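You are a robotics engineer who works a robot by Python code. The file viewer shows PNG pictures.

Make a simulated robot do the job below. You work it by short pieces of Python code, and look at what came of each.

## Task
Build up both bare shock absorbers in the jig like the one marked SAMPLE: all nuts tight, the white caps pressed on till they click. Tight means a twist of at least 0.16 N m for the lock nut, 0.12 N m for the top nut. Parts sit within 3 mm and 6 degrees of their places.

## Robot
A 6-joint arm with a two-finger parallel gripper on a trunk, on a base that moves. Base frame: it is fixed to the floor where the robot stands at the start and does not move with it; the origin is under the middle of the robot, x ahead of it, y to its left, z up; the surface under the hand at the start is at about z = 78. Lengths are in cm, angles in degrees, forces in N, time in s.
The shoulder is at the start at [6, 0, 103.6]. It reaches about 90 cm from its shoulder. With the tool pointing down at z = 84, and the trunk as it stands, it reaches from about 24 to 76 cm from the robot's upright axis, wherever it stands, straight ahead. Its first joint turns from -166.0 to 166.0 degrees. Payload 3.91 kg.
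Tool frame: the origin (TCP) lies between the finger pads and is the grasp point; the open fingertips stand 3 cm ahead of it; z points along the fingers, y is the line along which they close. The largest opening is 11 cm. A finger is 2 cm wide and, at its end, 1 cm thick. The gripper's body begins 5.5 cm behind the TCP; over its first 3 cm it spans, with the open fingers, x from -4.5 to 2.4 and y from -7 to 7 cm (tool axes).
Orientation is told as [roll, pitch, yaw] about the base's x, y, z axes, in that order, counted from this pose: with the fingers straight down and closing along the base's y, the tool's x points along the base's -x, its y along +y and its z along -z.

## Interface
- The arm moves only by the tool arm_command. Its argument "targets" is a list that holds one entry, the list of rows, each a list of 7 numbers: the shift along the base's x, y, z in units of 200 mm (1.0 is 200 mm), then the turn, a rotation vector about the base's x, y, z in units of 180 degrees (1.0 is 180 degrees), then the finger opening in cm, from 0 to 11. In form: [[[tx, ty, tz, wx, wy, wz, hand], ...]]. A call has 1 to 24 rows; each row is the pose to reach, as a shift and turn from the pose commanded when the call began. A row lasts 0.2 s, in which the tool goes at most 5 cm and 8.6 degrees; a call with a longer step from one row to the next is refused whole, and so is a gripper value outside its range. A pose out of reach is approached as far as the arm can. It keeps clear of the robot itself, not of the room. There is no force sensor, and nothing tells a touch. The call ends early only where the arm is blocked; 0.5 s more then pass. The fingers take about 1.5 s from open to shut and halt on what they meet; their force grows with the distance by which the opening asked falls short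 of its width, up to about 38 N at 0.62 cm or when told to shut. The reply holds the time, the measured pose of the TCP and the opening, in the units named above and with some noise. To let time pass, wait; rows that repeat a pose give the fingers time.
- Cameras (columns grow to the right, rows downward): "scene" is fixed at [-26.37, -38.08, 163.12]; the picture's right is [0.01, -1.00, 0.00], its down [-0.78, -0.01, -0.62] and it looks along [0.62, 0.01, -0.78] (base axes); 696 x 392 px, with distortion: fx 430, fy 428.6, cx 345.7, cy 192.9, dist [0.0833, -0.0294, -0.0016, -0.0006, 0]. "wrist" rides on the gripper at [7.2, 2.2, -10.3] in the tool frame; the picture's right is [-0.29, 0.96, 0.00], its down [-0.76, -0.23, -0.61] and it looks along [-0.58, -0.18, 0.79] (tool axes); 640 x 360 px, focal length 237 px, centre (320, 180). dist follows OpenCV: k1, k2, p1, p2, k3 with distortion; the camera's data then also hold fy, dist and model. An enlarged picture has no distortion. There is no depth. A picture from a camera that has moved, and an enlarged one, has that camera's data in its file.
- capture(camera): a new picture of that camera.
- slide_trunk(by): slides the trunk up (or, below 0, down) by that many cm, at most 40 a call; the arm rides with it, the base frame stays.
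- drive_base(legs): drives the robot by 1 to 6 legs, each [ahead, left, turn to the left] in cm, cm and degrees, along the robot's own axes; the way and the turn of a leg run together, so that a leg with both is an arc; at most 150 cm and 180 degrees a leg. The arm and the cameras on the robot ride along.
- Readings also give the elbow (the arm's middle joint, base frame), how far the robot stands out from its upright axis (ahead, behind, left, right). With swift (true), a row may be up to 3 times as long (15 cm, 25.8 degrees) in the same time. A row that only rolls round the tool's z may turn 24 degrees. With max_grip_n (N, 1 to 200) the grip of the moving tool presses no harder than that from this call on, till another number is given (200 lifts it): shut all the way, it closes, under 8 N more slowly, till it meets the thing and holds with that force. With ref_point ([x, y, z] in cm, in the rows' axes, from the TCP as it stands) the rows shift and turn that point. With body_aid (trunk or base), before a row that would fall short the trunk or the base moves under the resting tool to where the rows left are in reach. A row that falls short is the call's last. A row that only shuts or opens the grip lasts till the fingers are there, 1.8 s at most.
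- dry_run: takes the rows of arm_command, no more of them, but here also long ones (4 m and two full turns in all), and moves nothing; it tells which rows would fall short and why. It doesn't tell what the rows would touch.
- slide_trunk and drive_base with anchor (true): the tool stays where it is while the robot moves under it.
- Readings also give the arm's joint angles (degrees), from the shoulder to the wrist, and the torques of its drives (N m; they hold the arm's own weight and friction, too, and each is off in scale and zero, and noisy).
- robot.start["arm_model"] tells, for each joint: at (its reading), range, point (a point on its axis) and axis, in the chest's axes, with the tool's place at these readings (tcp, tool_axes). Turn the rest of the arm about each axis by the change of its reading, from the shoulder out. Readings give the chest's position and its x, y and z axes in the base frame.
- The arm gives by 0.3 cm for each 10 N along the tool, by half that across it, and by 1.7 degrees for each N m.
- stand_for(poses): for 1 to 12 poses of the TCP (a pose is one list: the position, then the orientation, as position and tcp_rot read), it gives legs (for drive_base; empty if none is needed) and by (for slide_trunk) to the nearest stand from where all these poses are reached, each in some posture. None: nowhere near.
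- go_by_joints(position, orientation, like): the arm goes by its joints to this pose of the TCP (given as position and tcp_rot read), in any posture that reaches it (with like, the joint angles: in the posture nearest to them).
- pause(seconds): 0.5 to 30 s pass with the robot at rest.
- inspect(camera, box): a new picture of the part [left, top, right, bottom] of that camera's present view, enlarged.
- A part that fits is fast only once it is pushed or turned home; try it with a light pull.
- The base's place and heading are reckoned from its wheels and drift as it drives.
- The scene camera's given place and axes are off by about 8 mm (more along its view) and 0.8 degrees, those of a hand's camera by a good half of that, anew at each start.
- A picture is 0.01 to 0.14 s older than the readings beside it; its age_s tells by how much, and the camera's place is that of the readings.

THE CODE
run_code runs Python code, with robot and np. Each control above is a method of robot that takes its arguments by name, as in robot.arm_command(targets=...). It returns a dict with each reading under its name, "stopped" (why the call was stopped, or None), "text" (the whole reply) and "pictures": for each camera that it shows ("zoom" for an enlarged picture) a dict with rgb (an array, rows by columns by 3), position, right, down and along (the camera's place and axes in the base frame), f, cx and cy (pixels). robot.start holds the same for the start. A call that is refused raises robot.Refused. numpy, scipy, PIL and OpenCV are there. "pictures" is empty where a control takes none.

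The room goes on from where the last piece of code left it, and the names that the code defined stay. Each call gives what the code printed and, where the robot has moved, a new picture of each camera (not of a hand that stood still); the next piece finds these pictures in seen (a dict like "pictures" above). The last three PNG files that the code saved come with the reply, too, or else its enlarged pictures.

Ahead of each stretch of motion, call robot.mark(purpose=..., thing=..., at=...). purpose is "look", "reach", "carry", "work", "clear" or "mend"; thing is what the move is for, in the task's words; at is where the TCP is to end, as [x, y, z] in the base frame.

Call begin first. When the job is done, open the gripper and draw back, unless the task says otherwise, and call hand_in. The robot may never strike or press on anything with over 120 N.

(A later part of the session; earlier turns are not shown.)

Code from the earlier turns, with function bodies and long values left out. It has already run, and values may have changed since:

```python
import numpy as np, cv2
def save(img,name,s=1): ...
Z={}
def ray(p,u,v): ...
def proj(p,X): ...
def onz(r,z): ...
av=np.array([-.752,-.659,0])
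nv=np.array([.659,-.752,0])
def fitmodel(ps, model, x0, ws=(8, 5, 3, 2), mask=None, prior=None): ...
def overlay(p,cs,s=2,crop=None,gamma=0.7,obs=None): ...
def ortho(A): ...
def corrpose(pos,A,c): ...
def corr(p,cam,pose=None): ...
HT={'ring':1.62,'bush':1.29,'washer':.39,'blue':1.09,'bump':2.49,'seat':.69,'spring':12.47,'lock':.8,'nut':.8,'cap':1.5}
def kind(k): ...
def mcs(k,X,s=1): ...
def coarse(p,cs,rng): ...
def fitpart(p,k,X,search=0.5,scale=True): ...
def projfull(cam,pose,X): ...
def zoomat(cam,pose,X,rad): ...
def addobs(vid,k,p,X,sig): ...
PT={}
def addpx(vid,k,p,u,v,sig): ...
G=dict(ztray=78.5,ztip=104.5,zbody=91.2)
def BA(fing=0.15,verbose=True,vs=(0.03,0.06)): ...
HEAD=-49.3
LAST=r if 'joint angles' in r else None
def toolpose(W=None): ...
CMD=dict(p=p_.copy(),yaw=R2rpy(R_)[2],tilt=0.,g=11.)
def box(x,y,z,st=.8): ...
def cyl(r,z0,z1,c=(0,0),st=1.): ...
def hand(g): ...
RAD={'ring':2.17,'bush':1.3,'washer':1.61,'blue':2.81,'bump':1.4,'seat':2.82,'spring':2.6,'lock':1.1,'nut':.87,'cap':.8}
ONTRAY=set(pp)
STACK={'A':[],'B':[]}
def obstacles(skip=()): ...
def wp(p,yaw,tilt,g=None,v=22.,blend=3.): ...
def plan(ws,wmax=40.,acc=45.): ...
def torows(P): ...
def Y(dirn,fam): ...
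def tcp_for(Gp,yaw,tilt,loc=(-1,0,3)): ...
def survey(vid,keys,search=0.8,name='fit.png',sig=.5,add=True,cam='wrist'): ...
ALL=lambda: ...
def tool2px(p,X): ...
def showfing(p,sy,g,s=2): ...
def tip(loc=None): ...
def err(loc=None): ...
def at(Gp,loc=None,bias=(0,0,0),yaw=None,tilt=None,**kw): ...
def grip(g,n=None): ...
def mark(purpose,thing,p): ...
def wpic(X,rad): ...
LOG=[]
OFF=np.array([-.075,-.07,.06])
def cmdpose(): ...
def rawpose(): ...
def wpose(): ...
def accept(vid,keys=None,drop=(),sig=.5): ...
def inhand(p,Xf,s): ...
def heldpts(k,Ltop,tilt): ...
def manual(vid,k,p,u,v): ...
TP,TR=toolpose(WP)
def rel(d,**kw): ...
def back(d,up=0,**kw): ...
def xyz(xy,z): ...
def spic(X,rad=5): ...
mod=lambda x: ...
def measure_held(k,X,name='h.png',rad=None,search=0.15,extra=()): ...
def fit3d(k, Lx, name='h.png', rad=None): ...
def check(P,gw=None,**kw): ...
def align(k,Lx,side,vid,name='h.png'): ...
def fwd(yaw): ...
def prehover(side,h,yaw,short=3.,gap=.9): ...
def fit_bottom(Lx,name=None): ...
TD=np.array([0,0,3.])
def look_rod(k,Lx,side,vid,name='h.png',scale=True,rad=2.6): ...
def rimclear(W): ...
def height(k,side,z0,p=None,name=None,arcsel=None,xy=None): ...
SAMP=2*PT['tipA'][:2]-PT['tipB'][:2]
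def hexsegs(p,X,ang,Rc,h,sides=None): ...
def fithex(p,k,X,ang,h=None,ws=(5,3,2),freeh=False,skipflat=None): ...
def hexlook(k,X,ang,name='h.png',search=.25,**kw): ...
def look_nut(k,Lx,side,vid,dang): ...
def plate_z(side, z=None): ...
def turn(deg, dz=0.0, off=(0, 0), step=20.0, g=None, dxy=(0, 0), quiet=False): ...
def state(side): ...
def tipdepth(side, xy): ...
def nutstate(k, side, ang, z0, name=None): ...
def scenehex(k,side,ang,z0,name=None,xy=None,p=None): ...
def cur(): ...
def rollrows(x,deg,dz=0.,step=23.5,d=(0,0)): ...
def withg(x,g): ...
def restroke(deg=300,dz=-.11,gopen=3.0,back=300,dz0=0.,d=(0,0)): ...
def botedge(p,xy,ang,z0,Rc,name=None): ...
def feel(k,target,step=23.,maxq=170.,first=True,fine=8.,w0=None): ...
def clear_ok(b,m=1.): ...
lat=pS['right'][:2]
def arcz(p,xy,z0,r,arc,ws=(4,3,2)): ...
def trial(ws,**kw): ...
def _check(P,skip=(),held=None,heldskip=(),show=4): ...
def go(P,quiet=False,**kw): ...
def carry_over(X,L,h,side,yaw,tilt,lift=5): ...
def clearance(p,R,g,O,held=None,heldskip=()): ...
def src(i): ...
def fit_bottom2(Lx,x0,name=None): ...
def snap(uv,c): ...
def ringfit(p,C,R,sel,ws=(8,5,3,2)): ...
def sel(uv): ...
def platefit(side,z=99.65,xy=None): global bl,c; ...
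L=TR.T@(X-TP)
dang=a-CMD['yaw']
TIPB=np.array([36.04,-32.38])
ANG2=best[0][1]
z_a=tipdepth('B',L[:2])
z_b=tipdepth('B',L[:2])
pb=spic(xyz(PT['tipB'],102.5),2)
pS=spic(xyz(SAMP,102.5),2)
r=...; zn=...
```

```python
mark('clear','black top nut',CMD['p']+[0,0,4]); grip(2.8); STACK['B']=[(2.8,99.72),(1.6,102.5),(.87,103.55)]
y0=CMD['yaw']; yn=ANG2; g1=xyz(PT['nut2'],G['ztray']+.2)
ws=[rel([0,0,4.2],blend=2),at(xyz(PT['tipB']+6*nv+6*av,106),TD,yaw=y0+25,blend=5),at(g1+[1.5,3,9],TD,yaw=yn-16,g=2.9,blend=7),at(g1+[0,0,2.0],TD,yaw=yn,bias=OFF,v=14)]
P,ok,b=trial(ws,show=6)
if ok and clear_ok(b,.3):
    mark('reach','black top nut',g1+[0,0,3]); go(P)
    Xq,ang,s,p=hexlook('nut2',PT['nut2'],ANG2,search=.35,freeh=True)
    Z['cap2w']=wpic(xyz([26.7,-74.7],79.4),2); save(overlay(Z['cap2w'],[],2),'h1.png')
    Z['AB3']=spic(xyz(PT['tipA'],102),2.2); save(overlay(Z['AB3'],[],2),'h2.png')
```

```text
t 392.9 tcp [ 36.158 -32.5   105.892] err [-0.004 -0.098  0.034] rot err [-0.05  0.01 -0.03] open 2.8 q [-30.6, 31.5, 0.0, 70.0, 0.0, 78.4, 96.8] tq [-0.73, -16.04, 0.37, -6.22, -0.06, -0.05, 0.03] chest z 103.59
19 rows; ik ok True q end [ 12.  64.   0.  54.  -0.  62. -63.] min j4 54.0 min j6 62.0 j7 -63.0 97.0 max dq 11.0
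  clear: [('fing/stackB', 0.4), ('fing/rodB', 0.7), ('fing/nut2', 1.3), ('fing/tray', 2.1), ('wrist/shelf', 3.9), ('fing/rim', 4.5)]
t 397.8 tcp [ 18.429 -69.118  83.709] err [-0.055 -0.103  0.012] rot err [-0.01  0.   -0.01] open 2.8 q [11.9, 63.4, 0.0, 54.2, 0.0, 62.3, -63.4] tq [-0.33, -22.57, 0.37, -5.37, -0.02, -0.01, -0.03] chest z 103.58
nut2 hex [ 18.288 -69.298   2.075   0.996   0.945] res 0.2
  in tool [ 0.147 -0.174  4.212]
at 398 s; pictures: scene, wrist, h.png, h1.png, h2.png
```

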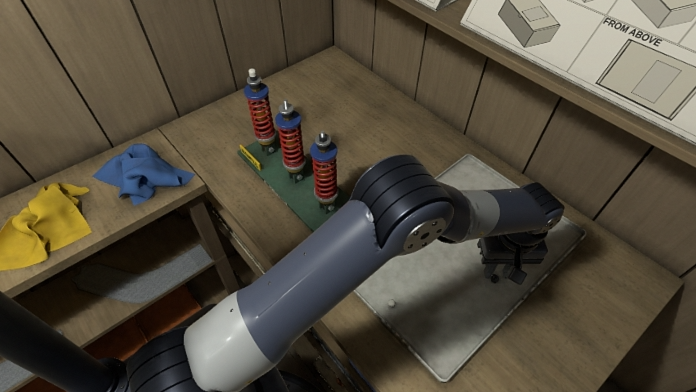

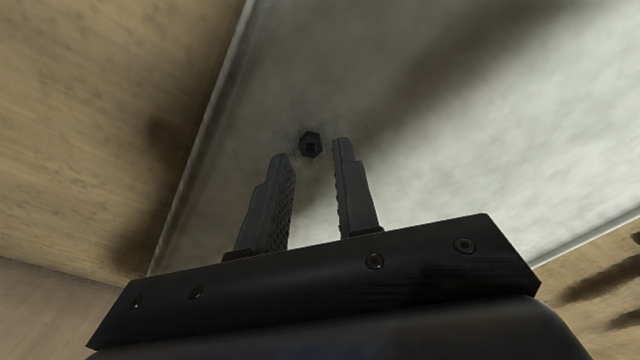

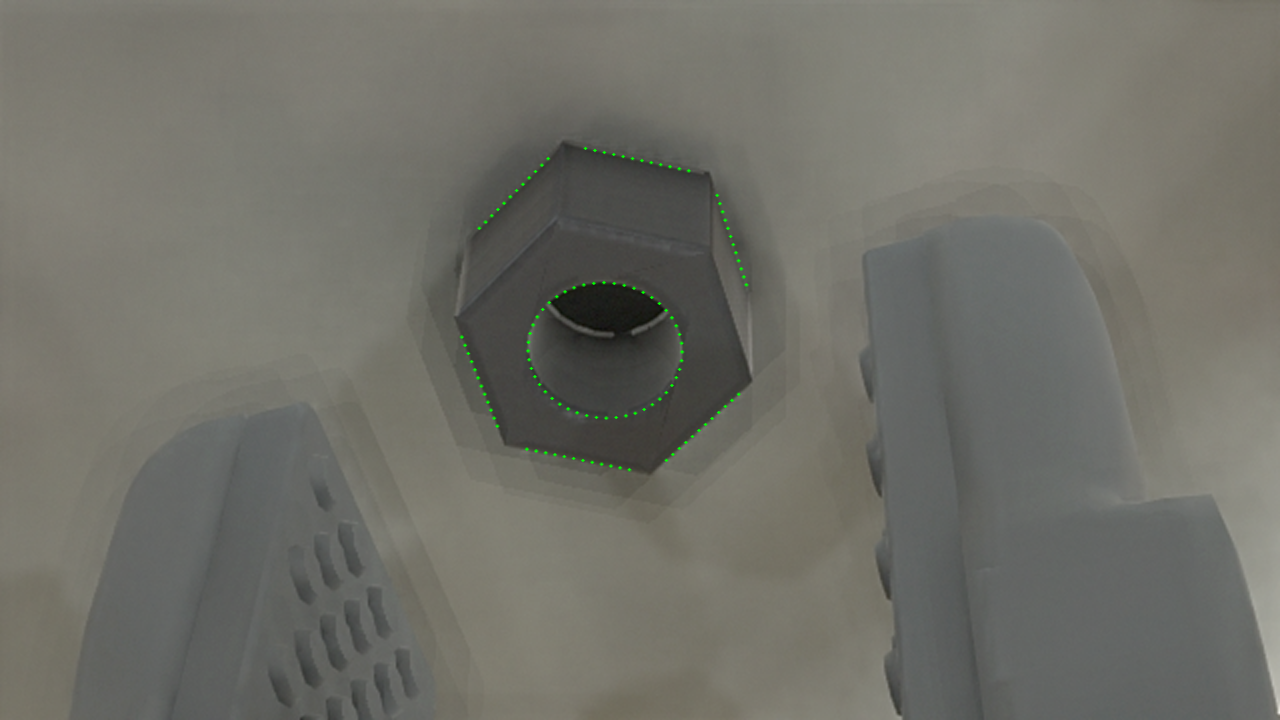

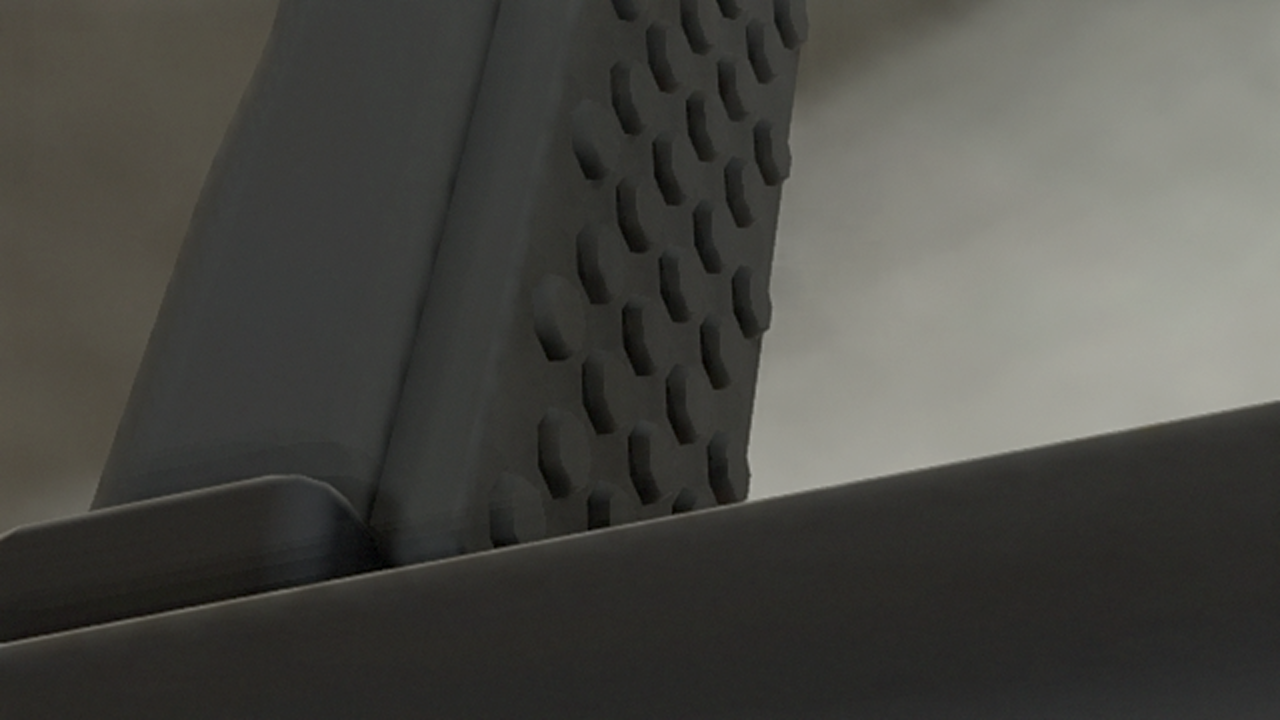

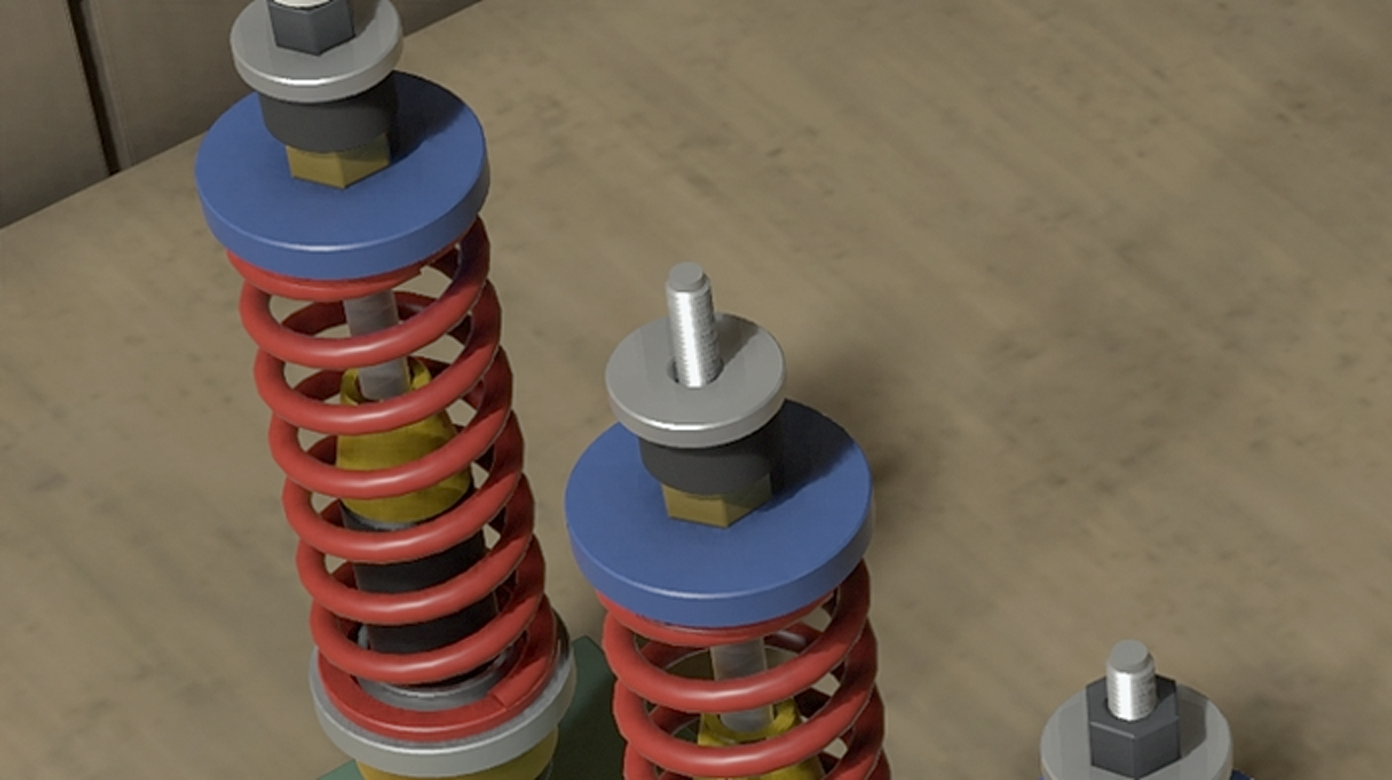

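```python
yn=ang; g1=xyz(Xq,G['ztray']+.2)-.03*fwd(yn)
go(plan([at(g1,TD,yaw=yn,bias=(err(TD)+OFF)/2,v=6)]),quiet=True); print('tips',tip(TD)-g1,LAST['joint torques'])
grip(0,38)
X,a,s,p=hexlook('nut2',Xq,ang,skipflat=yn+90,name='h0.png',freeh=True); L=TR.T@(X-TP); dang=a-CMD['yaw']
y4=HEAD+166+41.8; TIPA=np.array([45.40,-24.06])
ph=xyz(TIPA,G['ztip']+HT['nut']+.45)-1.45*fwd(y4)
ws=[at(X+[0,0,8],L,yaw=yn+14,v=16,blend=5),at(xyz(PT['tipB']+6*nv+10*av,108),L,yaw=y4-62,blend=8),at(ph+[0,0,2.6]+6*av,L,yaw=y4-18,blend=4),at(ph+[0,0,.8],L,yaw=y4-2,bias=OFF,v=12,blend=.8),at(ph,L,yaw=y4,bias=OFF,v=8)]
P,ok,b=trial(ws,gw=1.4,skip=['nut2'],held=heldpts('nut2',L,0),show=8)
b.pop(('held','rodA')); b.pop(('fing','rodA'))
if ok and clear_ok(b,1.2) and abs(LAST['opening']-1.41)<.07 and abs(L[0])<.12:
    mark('carry','black top nut',at(xyz(TIPA,104),L,yaw=y4)['p']); go(P); ONTRAY.discard('nut2')
    Xr,Xt=look_nut('nut2',L,'A','v64',dang)
```

```text
tips [-0.02  -0.049 -0.021] [-0.91, -21.82, 0.38, -5.48, -0.05, -0.01, 0.02]
t 399.6 tcp [ 18.302 -69.351  81.741] err [-0.081 -0.141  0.021] rot err [ 0.01 -0.    0.02] open 1.4 q [12.2, 65.6, 0.0, 53.7, 0.0, 60.8, -63.6] tq [-0.94, -20.83, 0.31, -5.35, -0.01, -0.04, 0.03] chest z 103.58
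nut2 hex [ 18.337 -69.323   2.506   0.988   0.945] res 0.24
  in tool [-0.036  0.026  2.245]
24 rows; ik ok True q end [ -42.   40.    0.   52.    0.   87. -166.] min j4 52.0 min j6 61.0 j7 -166.0 -64.0 max dq 6.0
  clear: [('held/rodA', 0.3), ('fing/rodA', 0.5), ('held/tray', 0.8), ('fing/tray', 1.0), ('held/stackA', 2.5), ('fing/stackA', 2.7), ('held/rodB', 2.8), ('fing/rodB', 2.9)]
t 405.6 tcp [ 44.092 -23.454 108.216] err [-0.077 -0.006 -0.002] rot err [-0.08 -0.07  0.  ] open 1.4 q [-42.2, 40.0, 0.0, 52.6, -0.1, 87.2, -165.7] tq [-0.27, -18.53, 0.37, -6.66, -0.02, -0.02, -0.04] chest z 103.49
nut2 hex [ 44.055 -23.461 158.152   1.      0.94 ] res 0.33
  in tool [-0.035  0.019  2.245]
  tipA [-0.008 -0.026  0.   ] 0.987 0.2
held shift [0.003 0.006 0.   ] tip [ 45.387 -24.048 104.643] tip-held [ 1.332 -0.587 -1.328] by scale [ 1.303 -0.558 -1.41 ]
at 406 s; pictures: scene, wrist, h0.png, h.png
```

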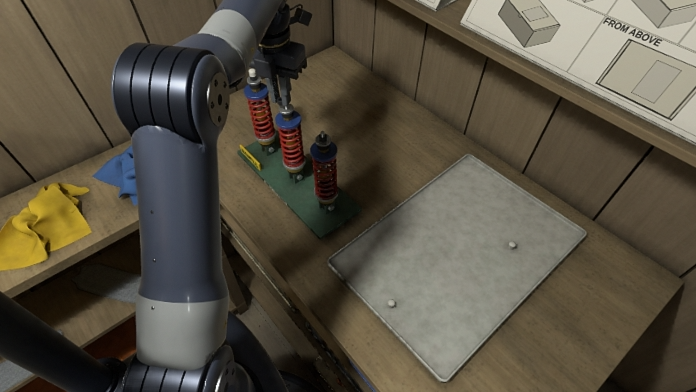

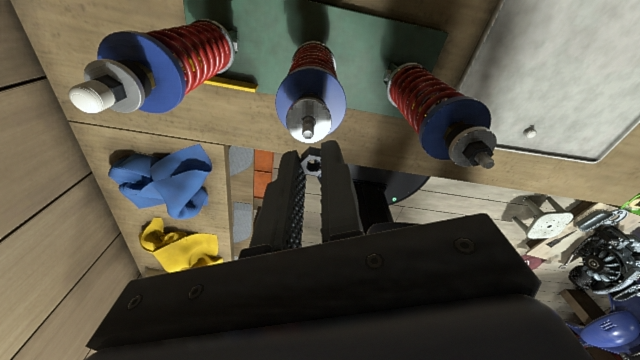

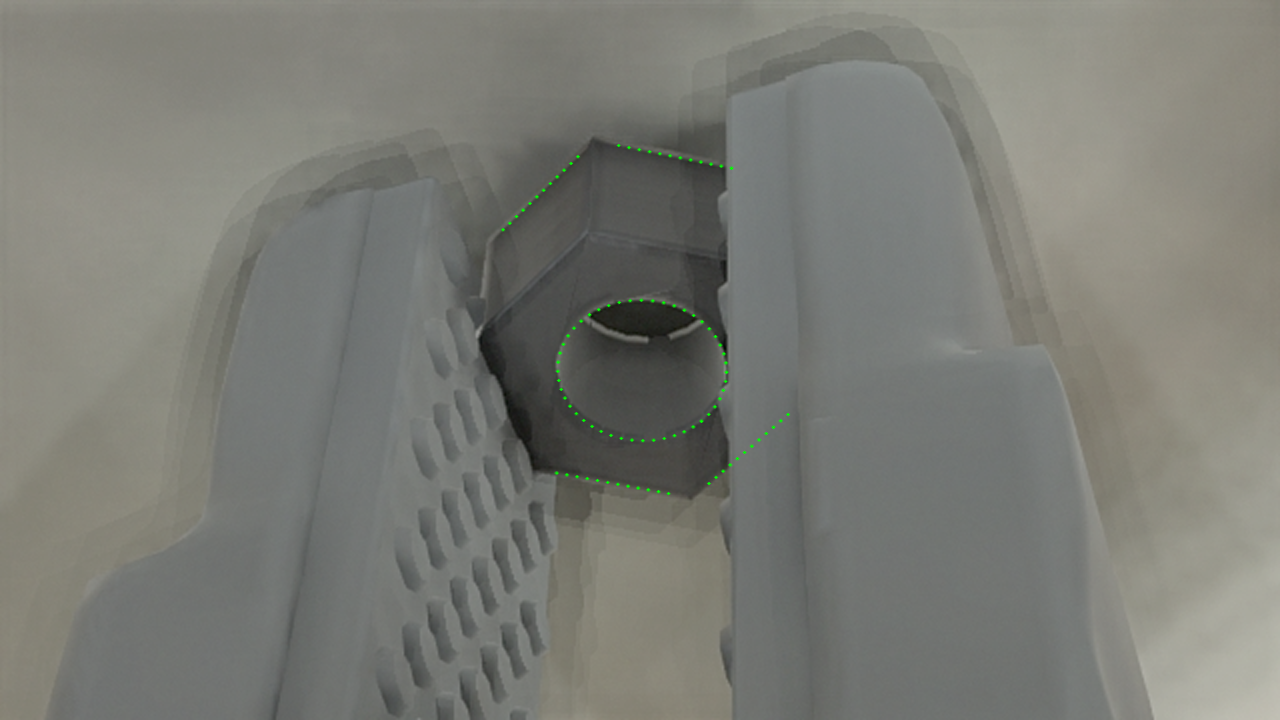

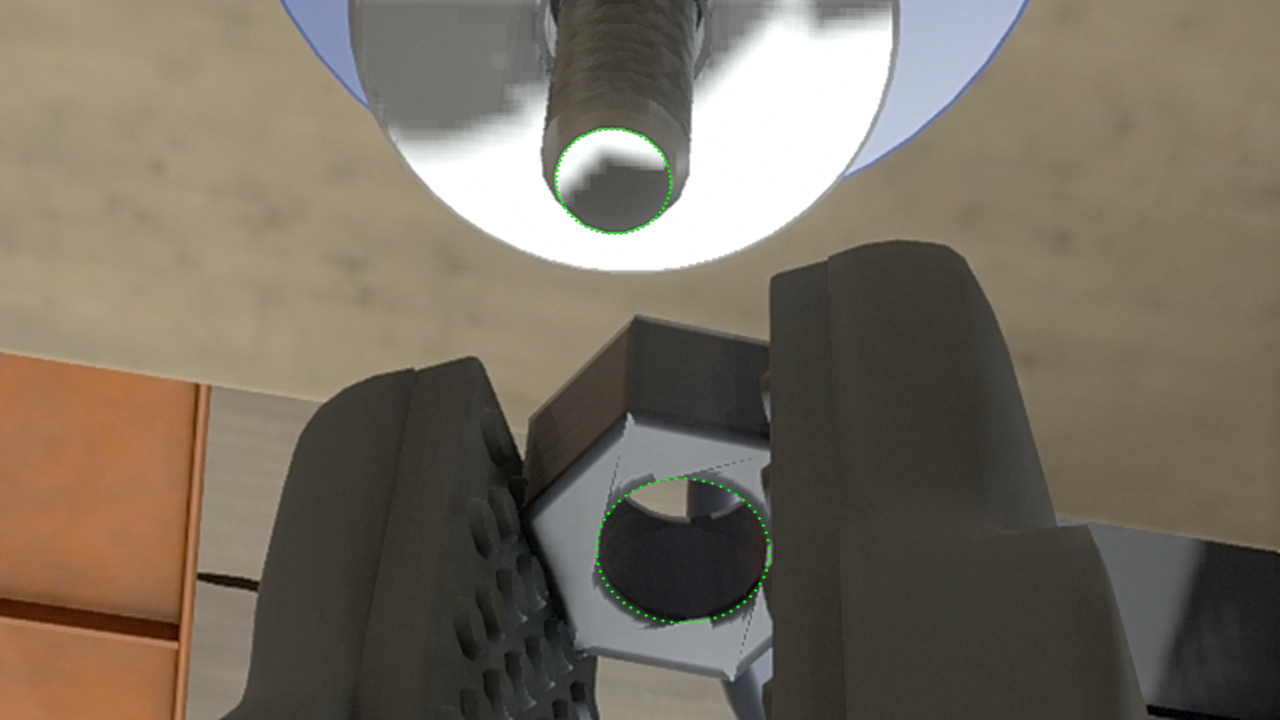

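```python
d=np.array([1.335,-.58])
r=go(plan([rel([*d,-.15],v=5,blend=.12),rel([*d,-.85],v=1.3)])); print(LOG[-1][4])
if r['joint torques'][1]<-17.3 and LOG[-1][4][2]<.25:
    mark('work','black top nut',CMD['p']-[0,0,1.3])
    dz=103.9-(CMD['p'][2]+OFF[2]-L[2])
    r=go(plan([rel([0,0,dz],v=2)])); print(LOG[-1][4]); z_a=tipdepth('A',L[:2])
Xr,a,s,p=hexlook('nut2',tip(L),CMD['yaw']+dang,search=.1,skipflat=CMD['yaw']+90)
ps=spic(xyz(PT['tipA'],104),2); save(overlay(ps,[],3)[100:1000,500:1600],'h2.png')
```

```text
t 406.9 tcp [ 45.472 -24.146 107.413] err [-0.031 -0.118  0.045] rot err [-0.1  -0.02  0.04] open 1.4 q [-41.8, 42.7, 0.0, 49.5, -0.1, 87.6, -166.1] tq [-0.45, -19.34, 0.35, -6.67, -0.04, -0.04, -0.03] chest z 103.49
[ 0.005 -0.157  0.033]
t 407.9 tcp [ 45.49  -24.112 106.238] err [-0.014 -0.085  0.153] rot err [-0.07 -0.09  0.05] open 1.4 q [-41.8, 43.0, 0.0, 50.9, -0.1, 85.8, -166.1] tq [-0.72, -16.02, 0.38, -4.16, -0.11, 0.49, 0.02] chest z 103.51
[ 0.036 -0.097  0.229]
  tipA [ 0.099 -0.13   0.   ] 0.99 0.19
  tip in tool [-0.033  0.017  1.668] -> TCP z 106.311 cmd z 106.14
nut2 hex [ 45.453 -24.12  158.026   1.003   0.94 ] res 0.43
  in tool [-0.035  0.02   2.245]
at 408 s; pictures: scene, wrist, h.png, h2.png
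```

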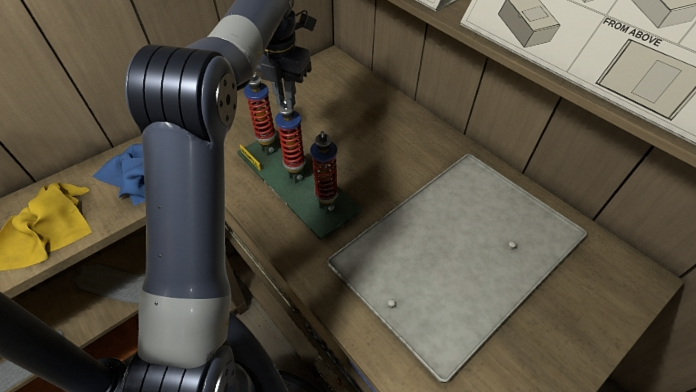

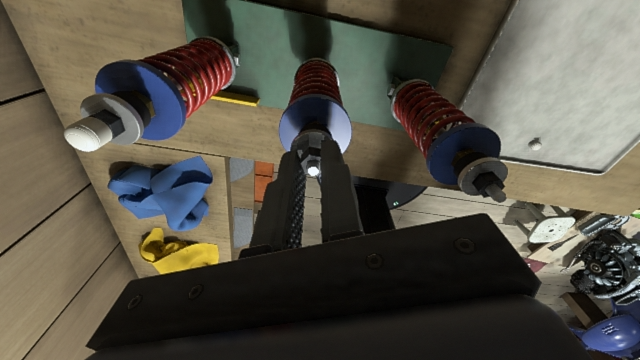

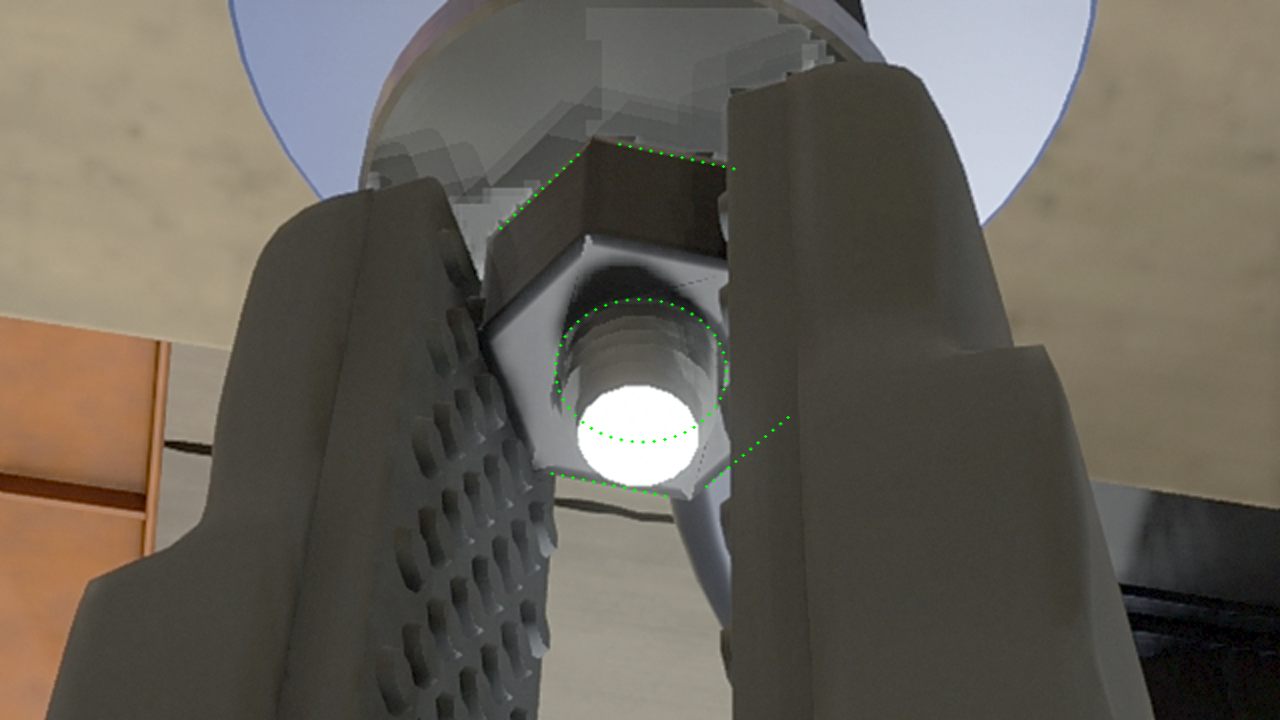

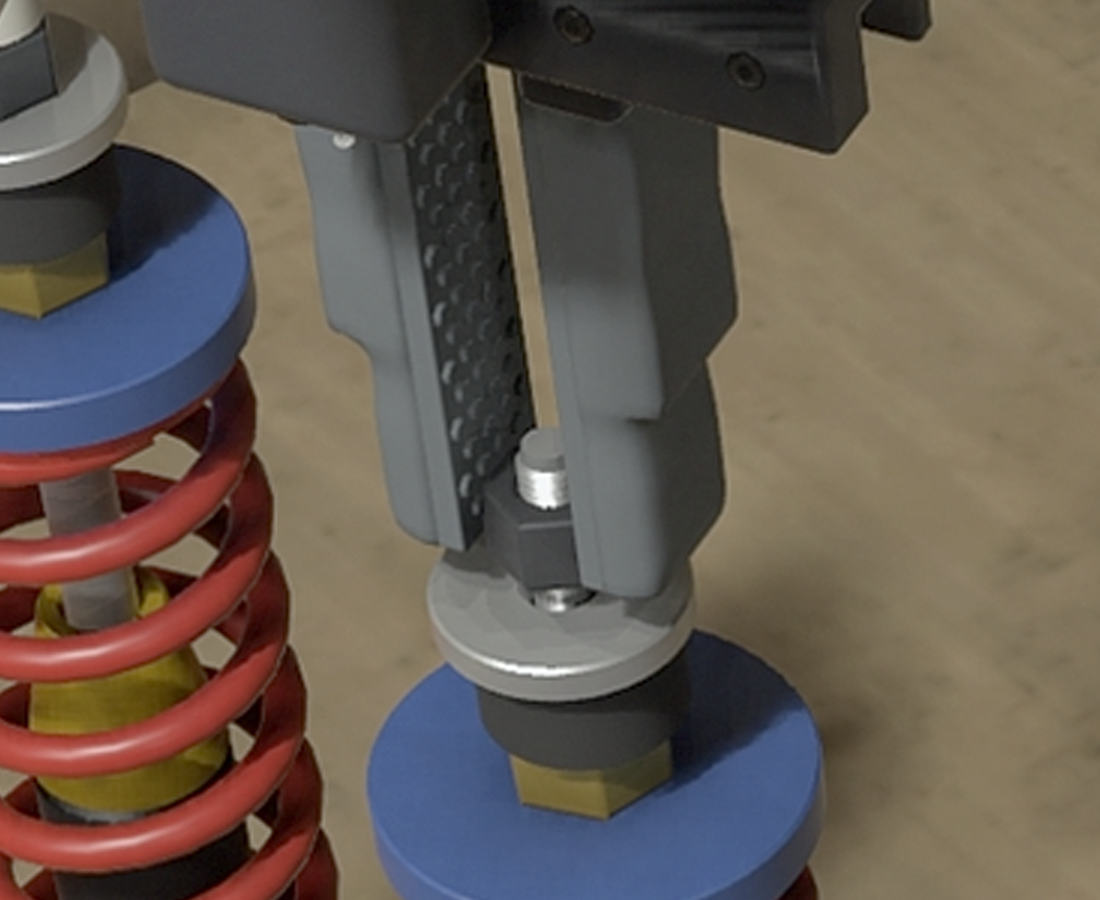

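```python
go(np.array(rollrows(cur(),330,dz=-.07))); z_b=tipdepth('A',L[:2]); print('sank',z_a-z_b)
zn=scenehex('nut2','A',CMD['yaw']+dang,103.93,'h0.png')
if z_a-z_b>.07:
    for i in range(3):
        r=restroke(gopen=2.6,d=(-.04,.01) if i==0 else (0,0),dz0=(.18,0,.03)[i]); zn=scenehex('nut2','A',CMD['yaw']+dang,zn-.105,'h0.png'); tipdepth('A',(0,0))
        if abs(r['joint torques'][6])>.12 or r['opening']>1.5: break
```

```text
t 411.4 tcp [ 45.481 -24.059 106.149] err [-0.023 -0.031  0.134] rot err [-0.01 -0.09 -0.02] open 1.4 q [-41.8, 43.0, 0.0, 51.1, 0.1, 85.6, 163.9] tq [-0.73, -16.13, 0.38, -3.89, 0.03, 0.48, 0.0] chest z 103.49
  tipA [ 0.084 -0.065  0.   ] 0.988 0.23
  tip in tool [-0.033  0.018  1.543] -> TCP z 106.186 cmd z 106.07
sank 0.12511425090085737
  scene: nut top z [ 103.909   -0.003 -170.921]
t 418.5 tcp [ 45.415 -24.113 106.1  ] err [-0.049 -0.095  0.016] rot err [ 0.07  0.01 -0.14] open 1.42 q [-41.6, 43.1, 0.0, 51.2, 0.2, 85.7, 164.2] tq [0.96, -17.87, 0.4, -5.3, -0.56, 0.51, -0.06] chest z 103.49
  scene: nut top z [ 103.803    0.012 -170.978]
  tipA [ 0.003 -0.093  0.   ] 0.998 0.23
  tip in tool [-0.002  0.006  1.436] -> TCP z 106.079 cmd z 106.14
t 425.6 tcp [ 45.442 -24.051 106.057] err [-0.022 -0.033  0.083] rot err [ 0.07  0.1  -0.11] open 1.4 q [-41.7, 43.2, 0.0, 51.1, 0.2, 85.8, 164.1] tq [1.14, -19.04, 0.36, -7.39, -0.45, -0.13, -0.01] chest z 103.49
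  scene: nut top z [ 103.711    0.014 -171.138]
  tipA [-0.012 -0.017  0.   ] 1.001 0.27
  tip in tool [-0.     0.001  1.336] -> TCP z 105.979 cmd z 106.03
t 432.5 tcp [ 45.411 -24.143 105.967] err [-0.052 -0.125  0.072] rot err [-0.02  0.12 -0.12] open 1.42 q [-41.8, 43.3, 0.0, 51.2, 0.1, 85.7, 164.1] tq [-1.22, -17.35, 0.32, -6.31, 0.1, -0.2, -0.01] chest z 103.49
  scene: nut top z [ 103.588    0.019 -171.144]
  tipA [ 0.019 -0.116  0.   ] 0.999 0.2
  tip in tool [ 0.002 -0.007  1.33 ] -> TCP z 105.973 cmd z 105.95
at 432 s; pictures: scene, wrist, h0.png
```

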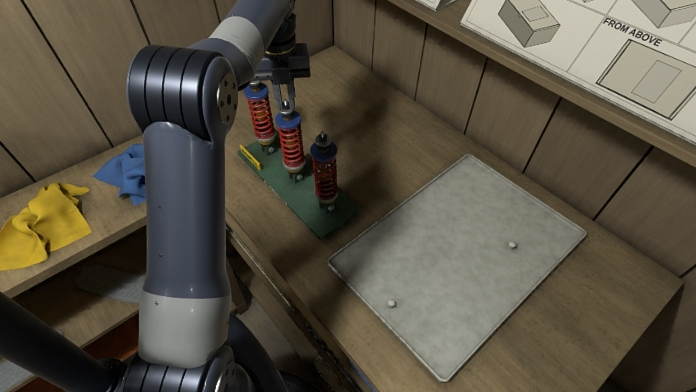

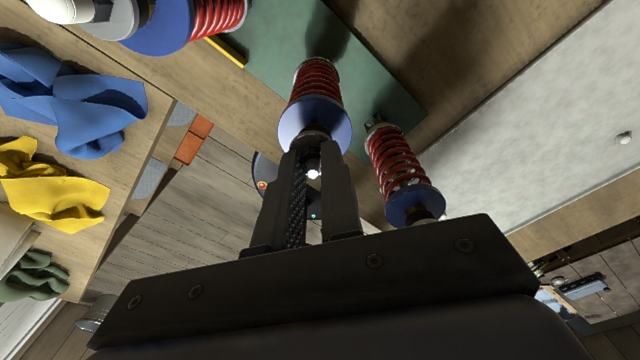

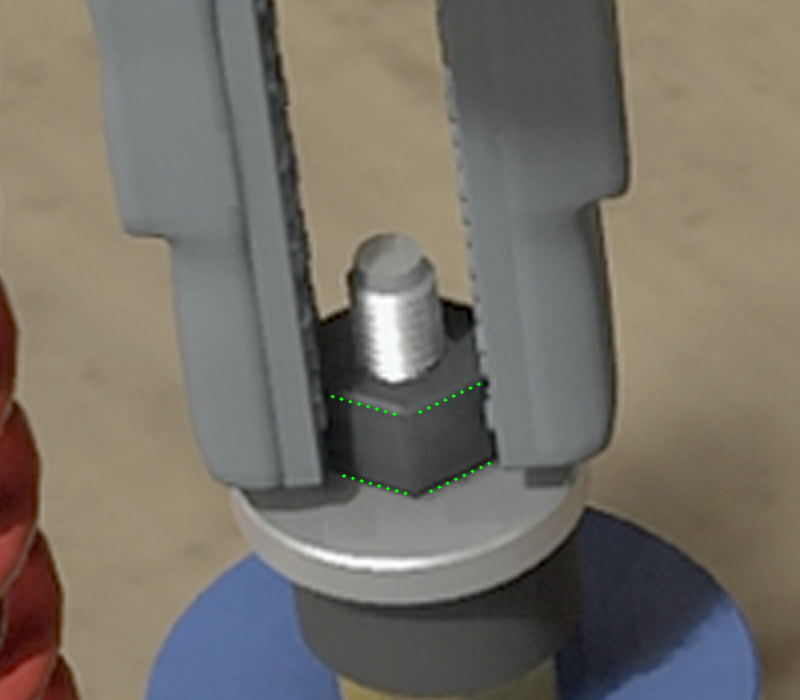

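```python
r=restroke(deg=188,dz=-.065,gopen=2.6,dz0=0.)
done=abs(r['joint torques'][6])>.22 or feel('nut2',.22,w0=1.41,first=False,step=15,fine=8)
print(done); tipdepth('A',(0,0))
p=wpic(xyz(TIPA,103.5),1.5); save(overlay(p,[],2),'h.png')
ims=[]
for k,xy in(('cap1',[12.2,-46.9]),('cap2',[26.7,-74.7])):
    Z[k+'s']=spic(xyz(xy,79.3),1.5); u,v=proj(Z[k+'s'],xyz(xy,79.3)).astype(int); ims.append(cv2.resize(Z[k+'s']['rgb'][v-40:v+40,u-40:u+40],(440,440),interpolation=cv2.INTER_CUBIC))
u,v=proj(Z['samp'],xyz(SAMP,104.3)).astype(int); ims.append(cv2.resize(Z['samp']['rgb'][max(0,v-45):v+45,u-45:u+45],(440,440),interpolation=cv2.INTER_CUBIC)); save(np.hstack(ims),'h1.png')
save(overlay(Z['cap2v'],[],2),'h2.png')
```

```text
t 438.8 tcp [ 45.355 -24.089 105.873] err [-0.108 -0.071  0.043] rot err [ 0.02 -0.06 -0.08] open 1.4 q [-41.7, 43.1, 0.0, 51.6, 0.1, 85.2, 52.1] tq [-0.42, -19.24, 0.42, -6.13, 0.06, 0.69, 0.02] chest z 103.49
  j7 66.9 torque 0.04 open 1.4 lag 0.0
  j7 81.5 torque 0.12 open 1.4 lag 0.5
  j7 96.3 torque 0.3 open 1.4 lag 0.7
True
  tipA [-0.001 -0.059  0.   ] 0.988 0.24
  tip in tool [ 0.    -0.001  1.145] -> TCP z 105.788 cmd z 105.87
at 440 s; pictures: scene, wrist, h.png, h1.png, h2.png
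```

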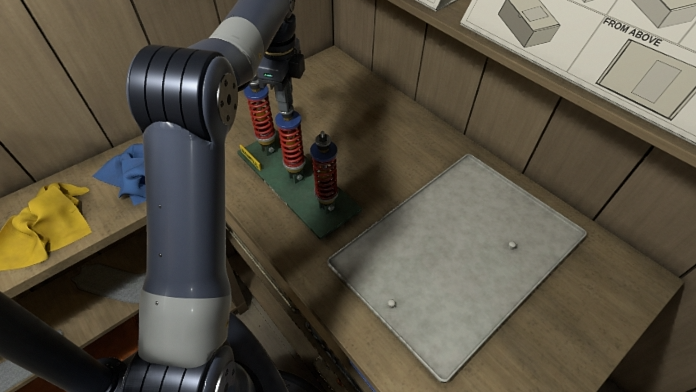

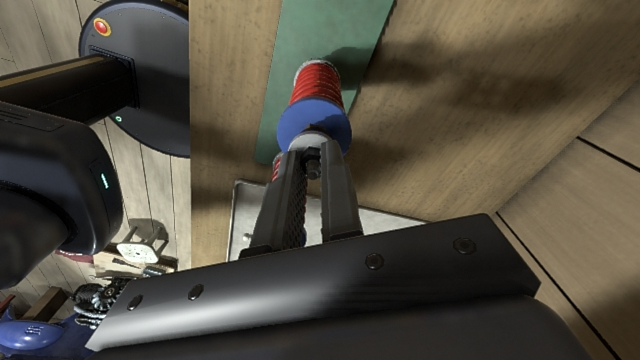

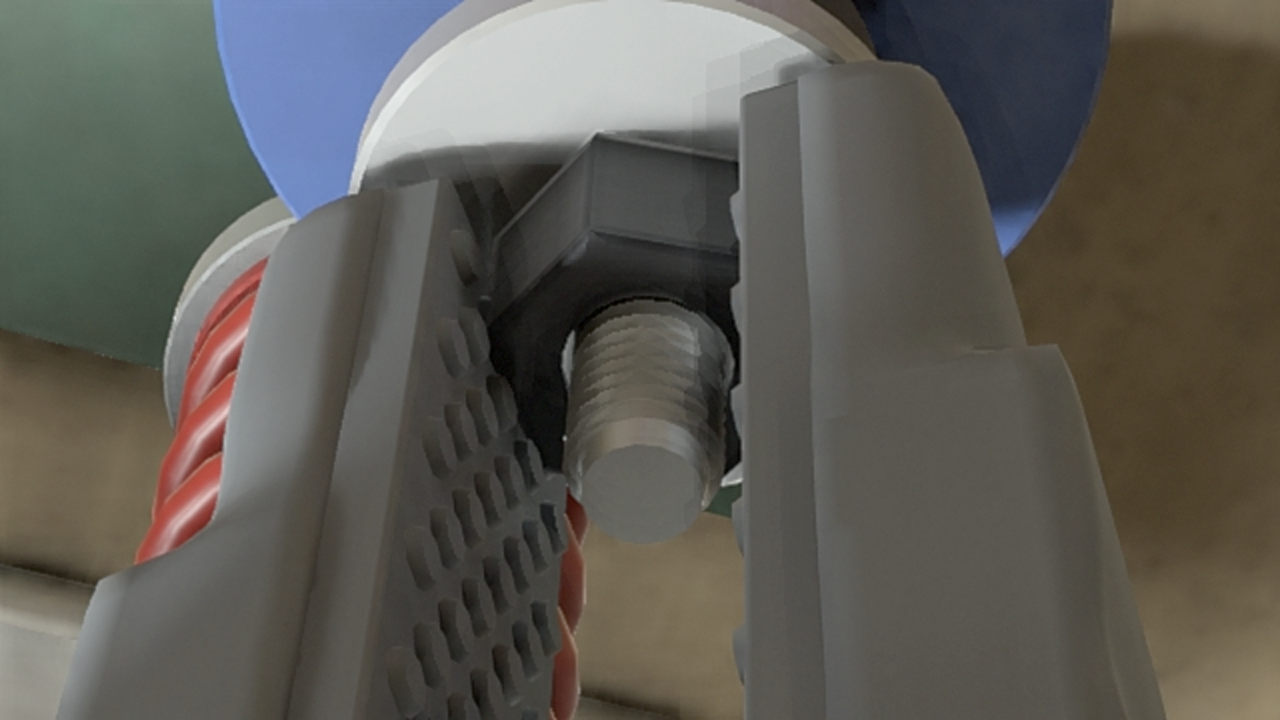

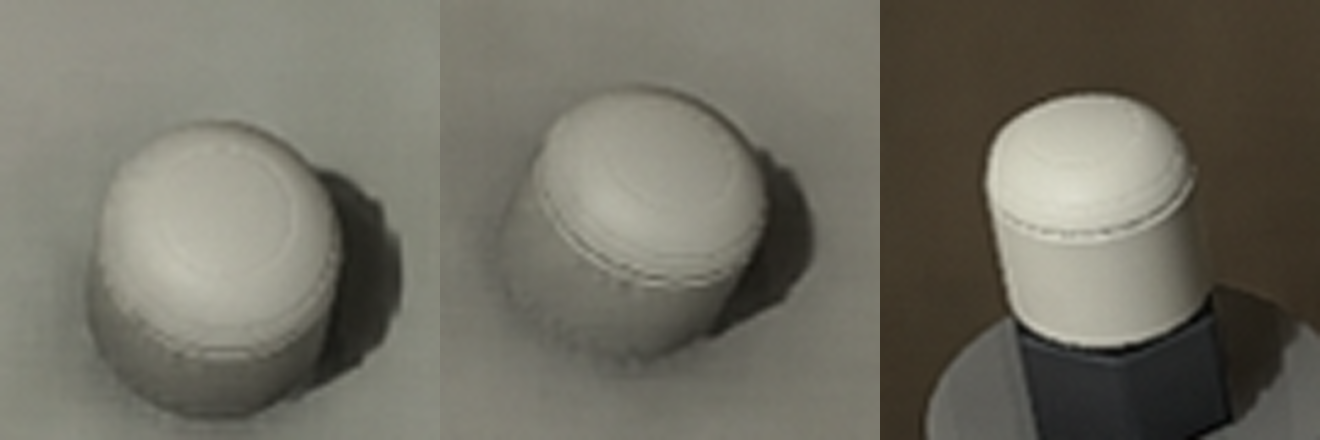

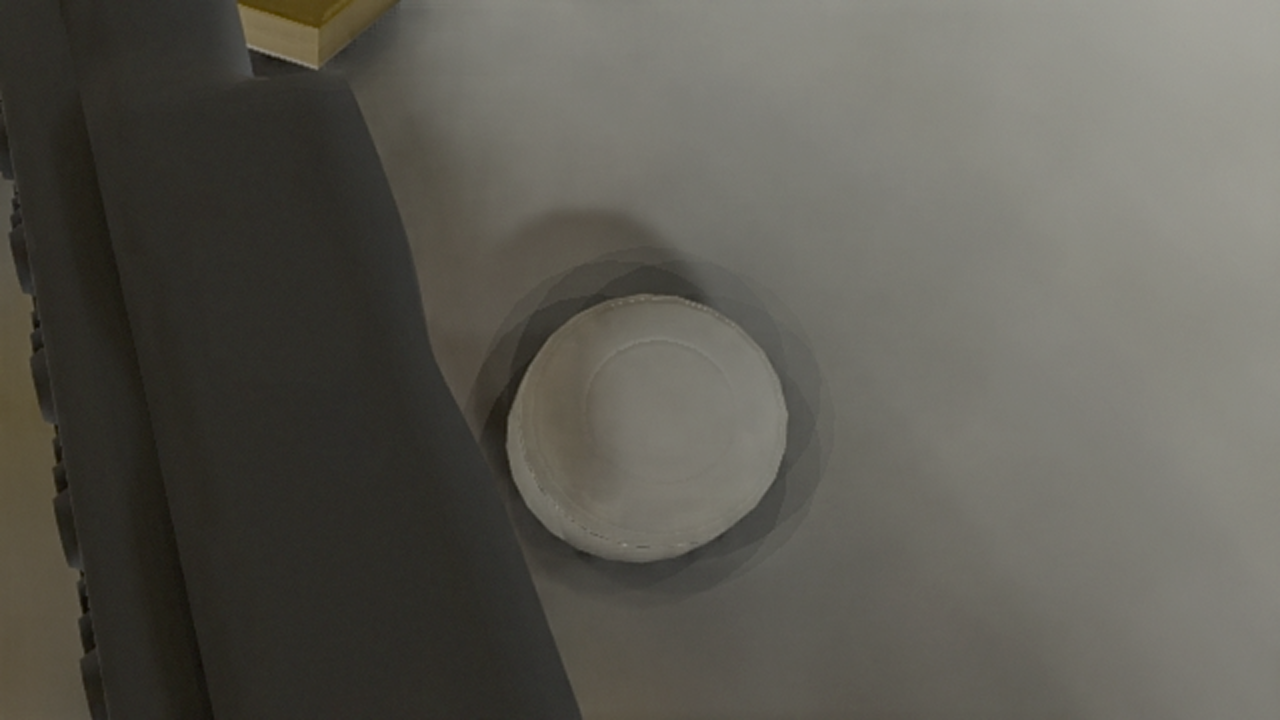

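```python
zt=G['ztray']
def capmod(x,zb,R=.78,hc=1.2): return [((x[0],x[1],zb+.02),R,'near'),((x[0],x[1],zb+hc),R,'near')]
p=Z['cap2v']; print(p['position'])
m=lambda x:[((x[0],x[1],zt+.02),x[2],'near'),((x[0],x[1],zt+1.2),x[2],'far')]
X0=onz(ray(p,325,212),zt+1.0); x,res,_=fitmodel(p,m,[X0[0],X0[1],.78],ws=(8,5,3,2)); print('cap2 wrist',x,res); save(overlay(p,m(x),2),'h2.png')
ims=[]
def crop(im,p,X,sc,r):
    u,v=(proj(p,X)*sc).astype(int); im=cv2.copyMakeBorder(im,r,r,r,r,0); return im[v:v+2*r,u:u+2*r]
for k,xy,zb in(('cap1',[12.2,-46.9],zt),('cap2',x[:2],zt)):
    p=Z[k+'s']; m=lambda x:capmod(x,zb,.78,x[2]); x2,res,_=fitmodel(p,m,[*xy,1.2],ws=(5,3,2)); print(k,x2,res); ims.append(crop(overlay(p,m(x2),5),p,xyz(xy,zb+.8),5,220))
p=Z['samp']; m=lambda x:capmod(SAMP+x[0]*lat,x[1],.78,x[2]); x3,res,_=fitmodel(p,m,[0,103.55,1.2],ws=(4,3,2)); print('sample',x3,res); ims.append(crop(overlay(p,m(x3),5),p,xyz(SAMP,104.3),5,220)); save(np.hstack(ims),'h1.png')
```

```text
[ 28.496 -71.852  97.354]
cap2 wrist [ 26.864 -74.623   0.752] 0.26583391381882815
cap1 [ 12.385 -46.959   0.591] 0.2849271102024217
cap2 [ 26.754 -74.579   1.115] 0.5329898229548191
sample [ -0.016 103.737   1.096] 0.18490200602783916
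at 440 s; pictures: h2.png, h1.png
```

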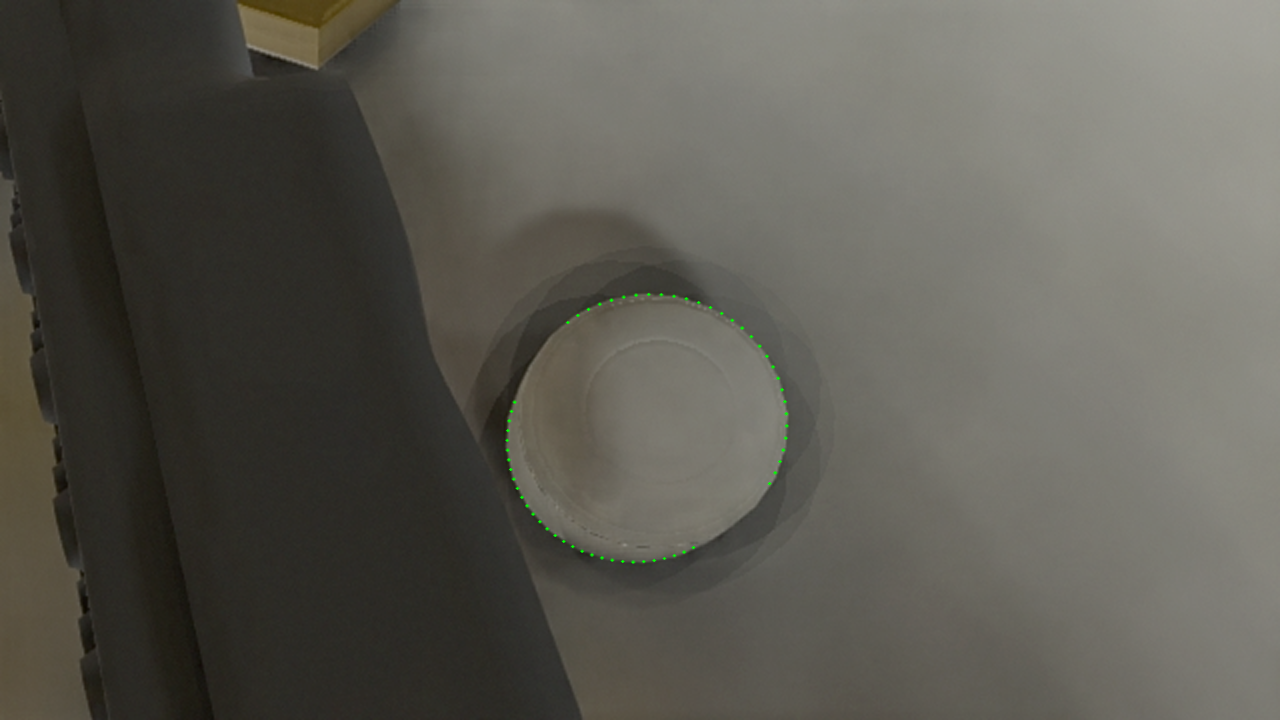

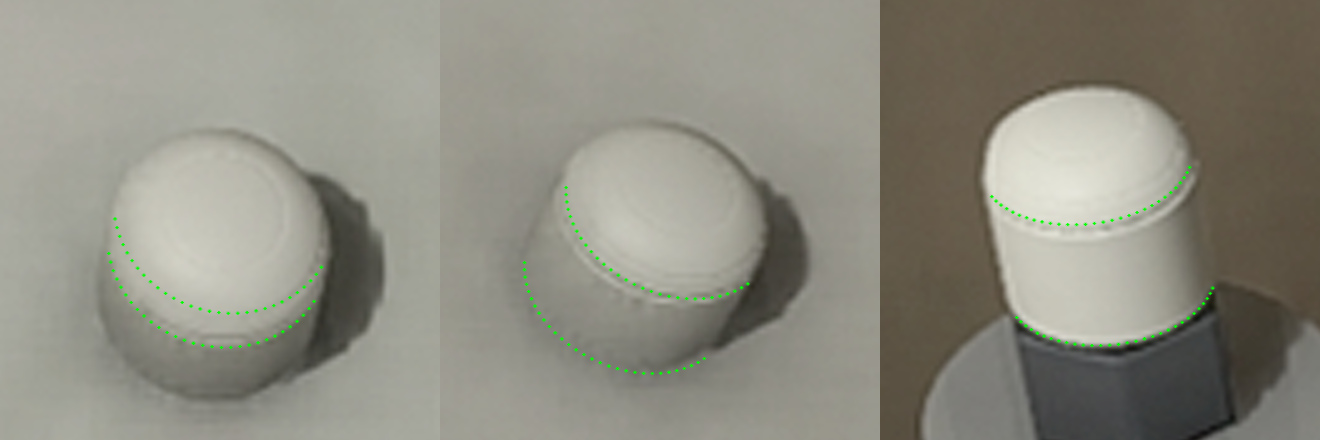

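```python
RC=.755; HC=1.05
PT['cap2']=xyz(x[:2],zt+1.55); HT['cap']=1.55; RAD['cap']=.76
p=Z['cap1s']; m=lambda x:capmod(x,zt,RC,HC); x2,res,_=fitmodel(p,m,[11.75,-46.95],ws=(4,3,2)); print(x2,res); PT['cap1']=xyz(x2,zt+1.55); save(crop(overlay(p,m(x2),5),p,xyz(x2,zt+.8),5,220),'h1.png')
mark('clear','black top nut',CMD['p']+[0,0,4]); grip(2.8); STACK['A']=[(2.8,99.72),(1.6,102.5),(.87,103.55)]
y0=CMD['yaw']; yc=-140.; g1=xyz(PT['cap2'],zt+.25)
ws=[rel([0,0,4.4],blend=2),at(xyz(PT['tipB']+2*nv+0*av,108.5),TD,yaw=y0-6,blend=5),at(xyz(PT['tipB']+12*nv+18*av,98),TD,yaw=y0-20,g=2.9,blend=9),at(g1+[0,0,7]-4*nv,TD,yaw=yc,blend=4),at(g1+[0,0,2.2],TD,yaw=yc,bias=OFF,v=12)]
P,ok,b=trial(ws,show=6); trial(ws+[at(g1,TD,yaw=yc)],skip=['cap2'])
q=robot.dry_run(targets=[torows(np.array([np.r_[g1+[0,0,3],yc,0,2.9]]))]); print(q['text'])
```

```text
[ 11.928 -46.864] 0.508489917515941
t 441.0 tcp [ 45.411 -24.095 105.831] err [-0.052 -0.077  0.017] rot err [0.05 0.12 0.05] open 2.77 q [-41.8, 43.3, 0.0, 51.2, 0.1, 85.6, 96.9] tq [-0.28, -18.58, 0.43, -6.72, 0.02, 0.11, 0.03] chest z 103.49
19 rows; ik ok True q end [ 8. 83.  0. 13. -0. 84. 82.] min j4 13.0 min j6 74.0 j7 81.0 97.0 max dq 8.0
  clear: [('fing/stackA', 0.5), ('wrist/shelf', 0.8), ('fing/rodA', 0.8), ('fing/cap2', 1.1), ('fing/tray', 2.4), ('fing/rodB', 3.1)]
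20 rows; ik ok True q end [ 8. 85.  0. 13. -0. 82. 82.] min j4 13.0 min j6 74.0 j7 81.0 97.0 max dq 8.0
  clear: [('fing/tray', 0.2), ('fing/stackA', 0.5), ('wrist/shelf', 0.8), ('fing/rodA', 0.8)]
every row is in reach
at 441 s; pictures: scene, wrist, h1.png
```

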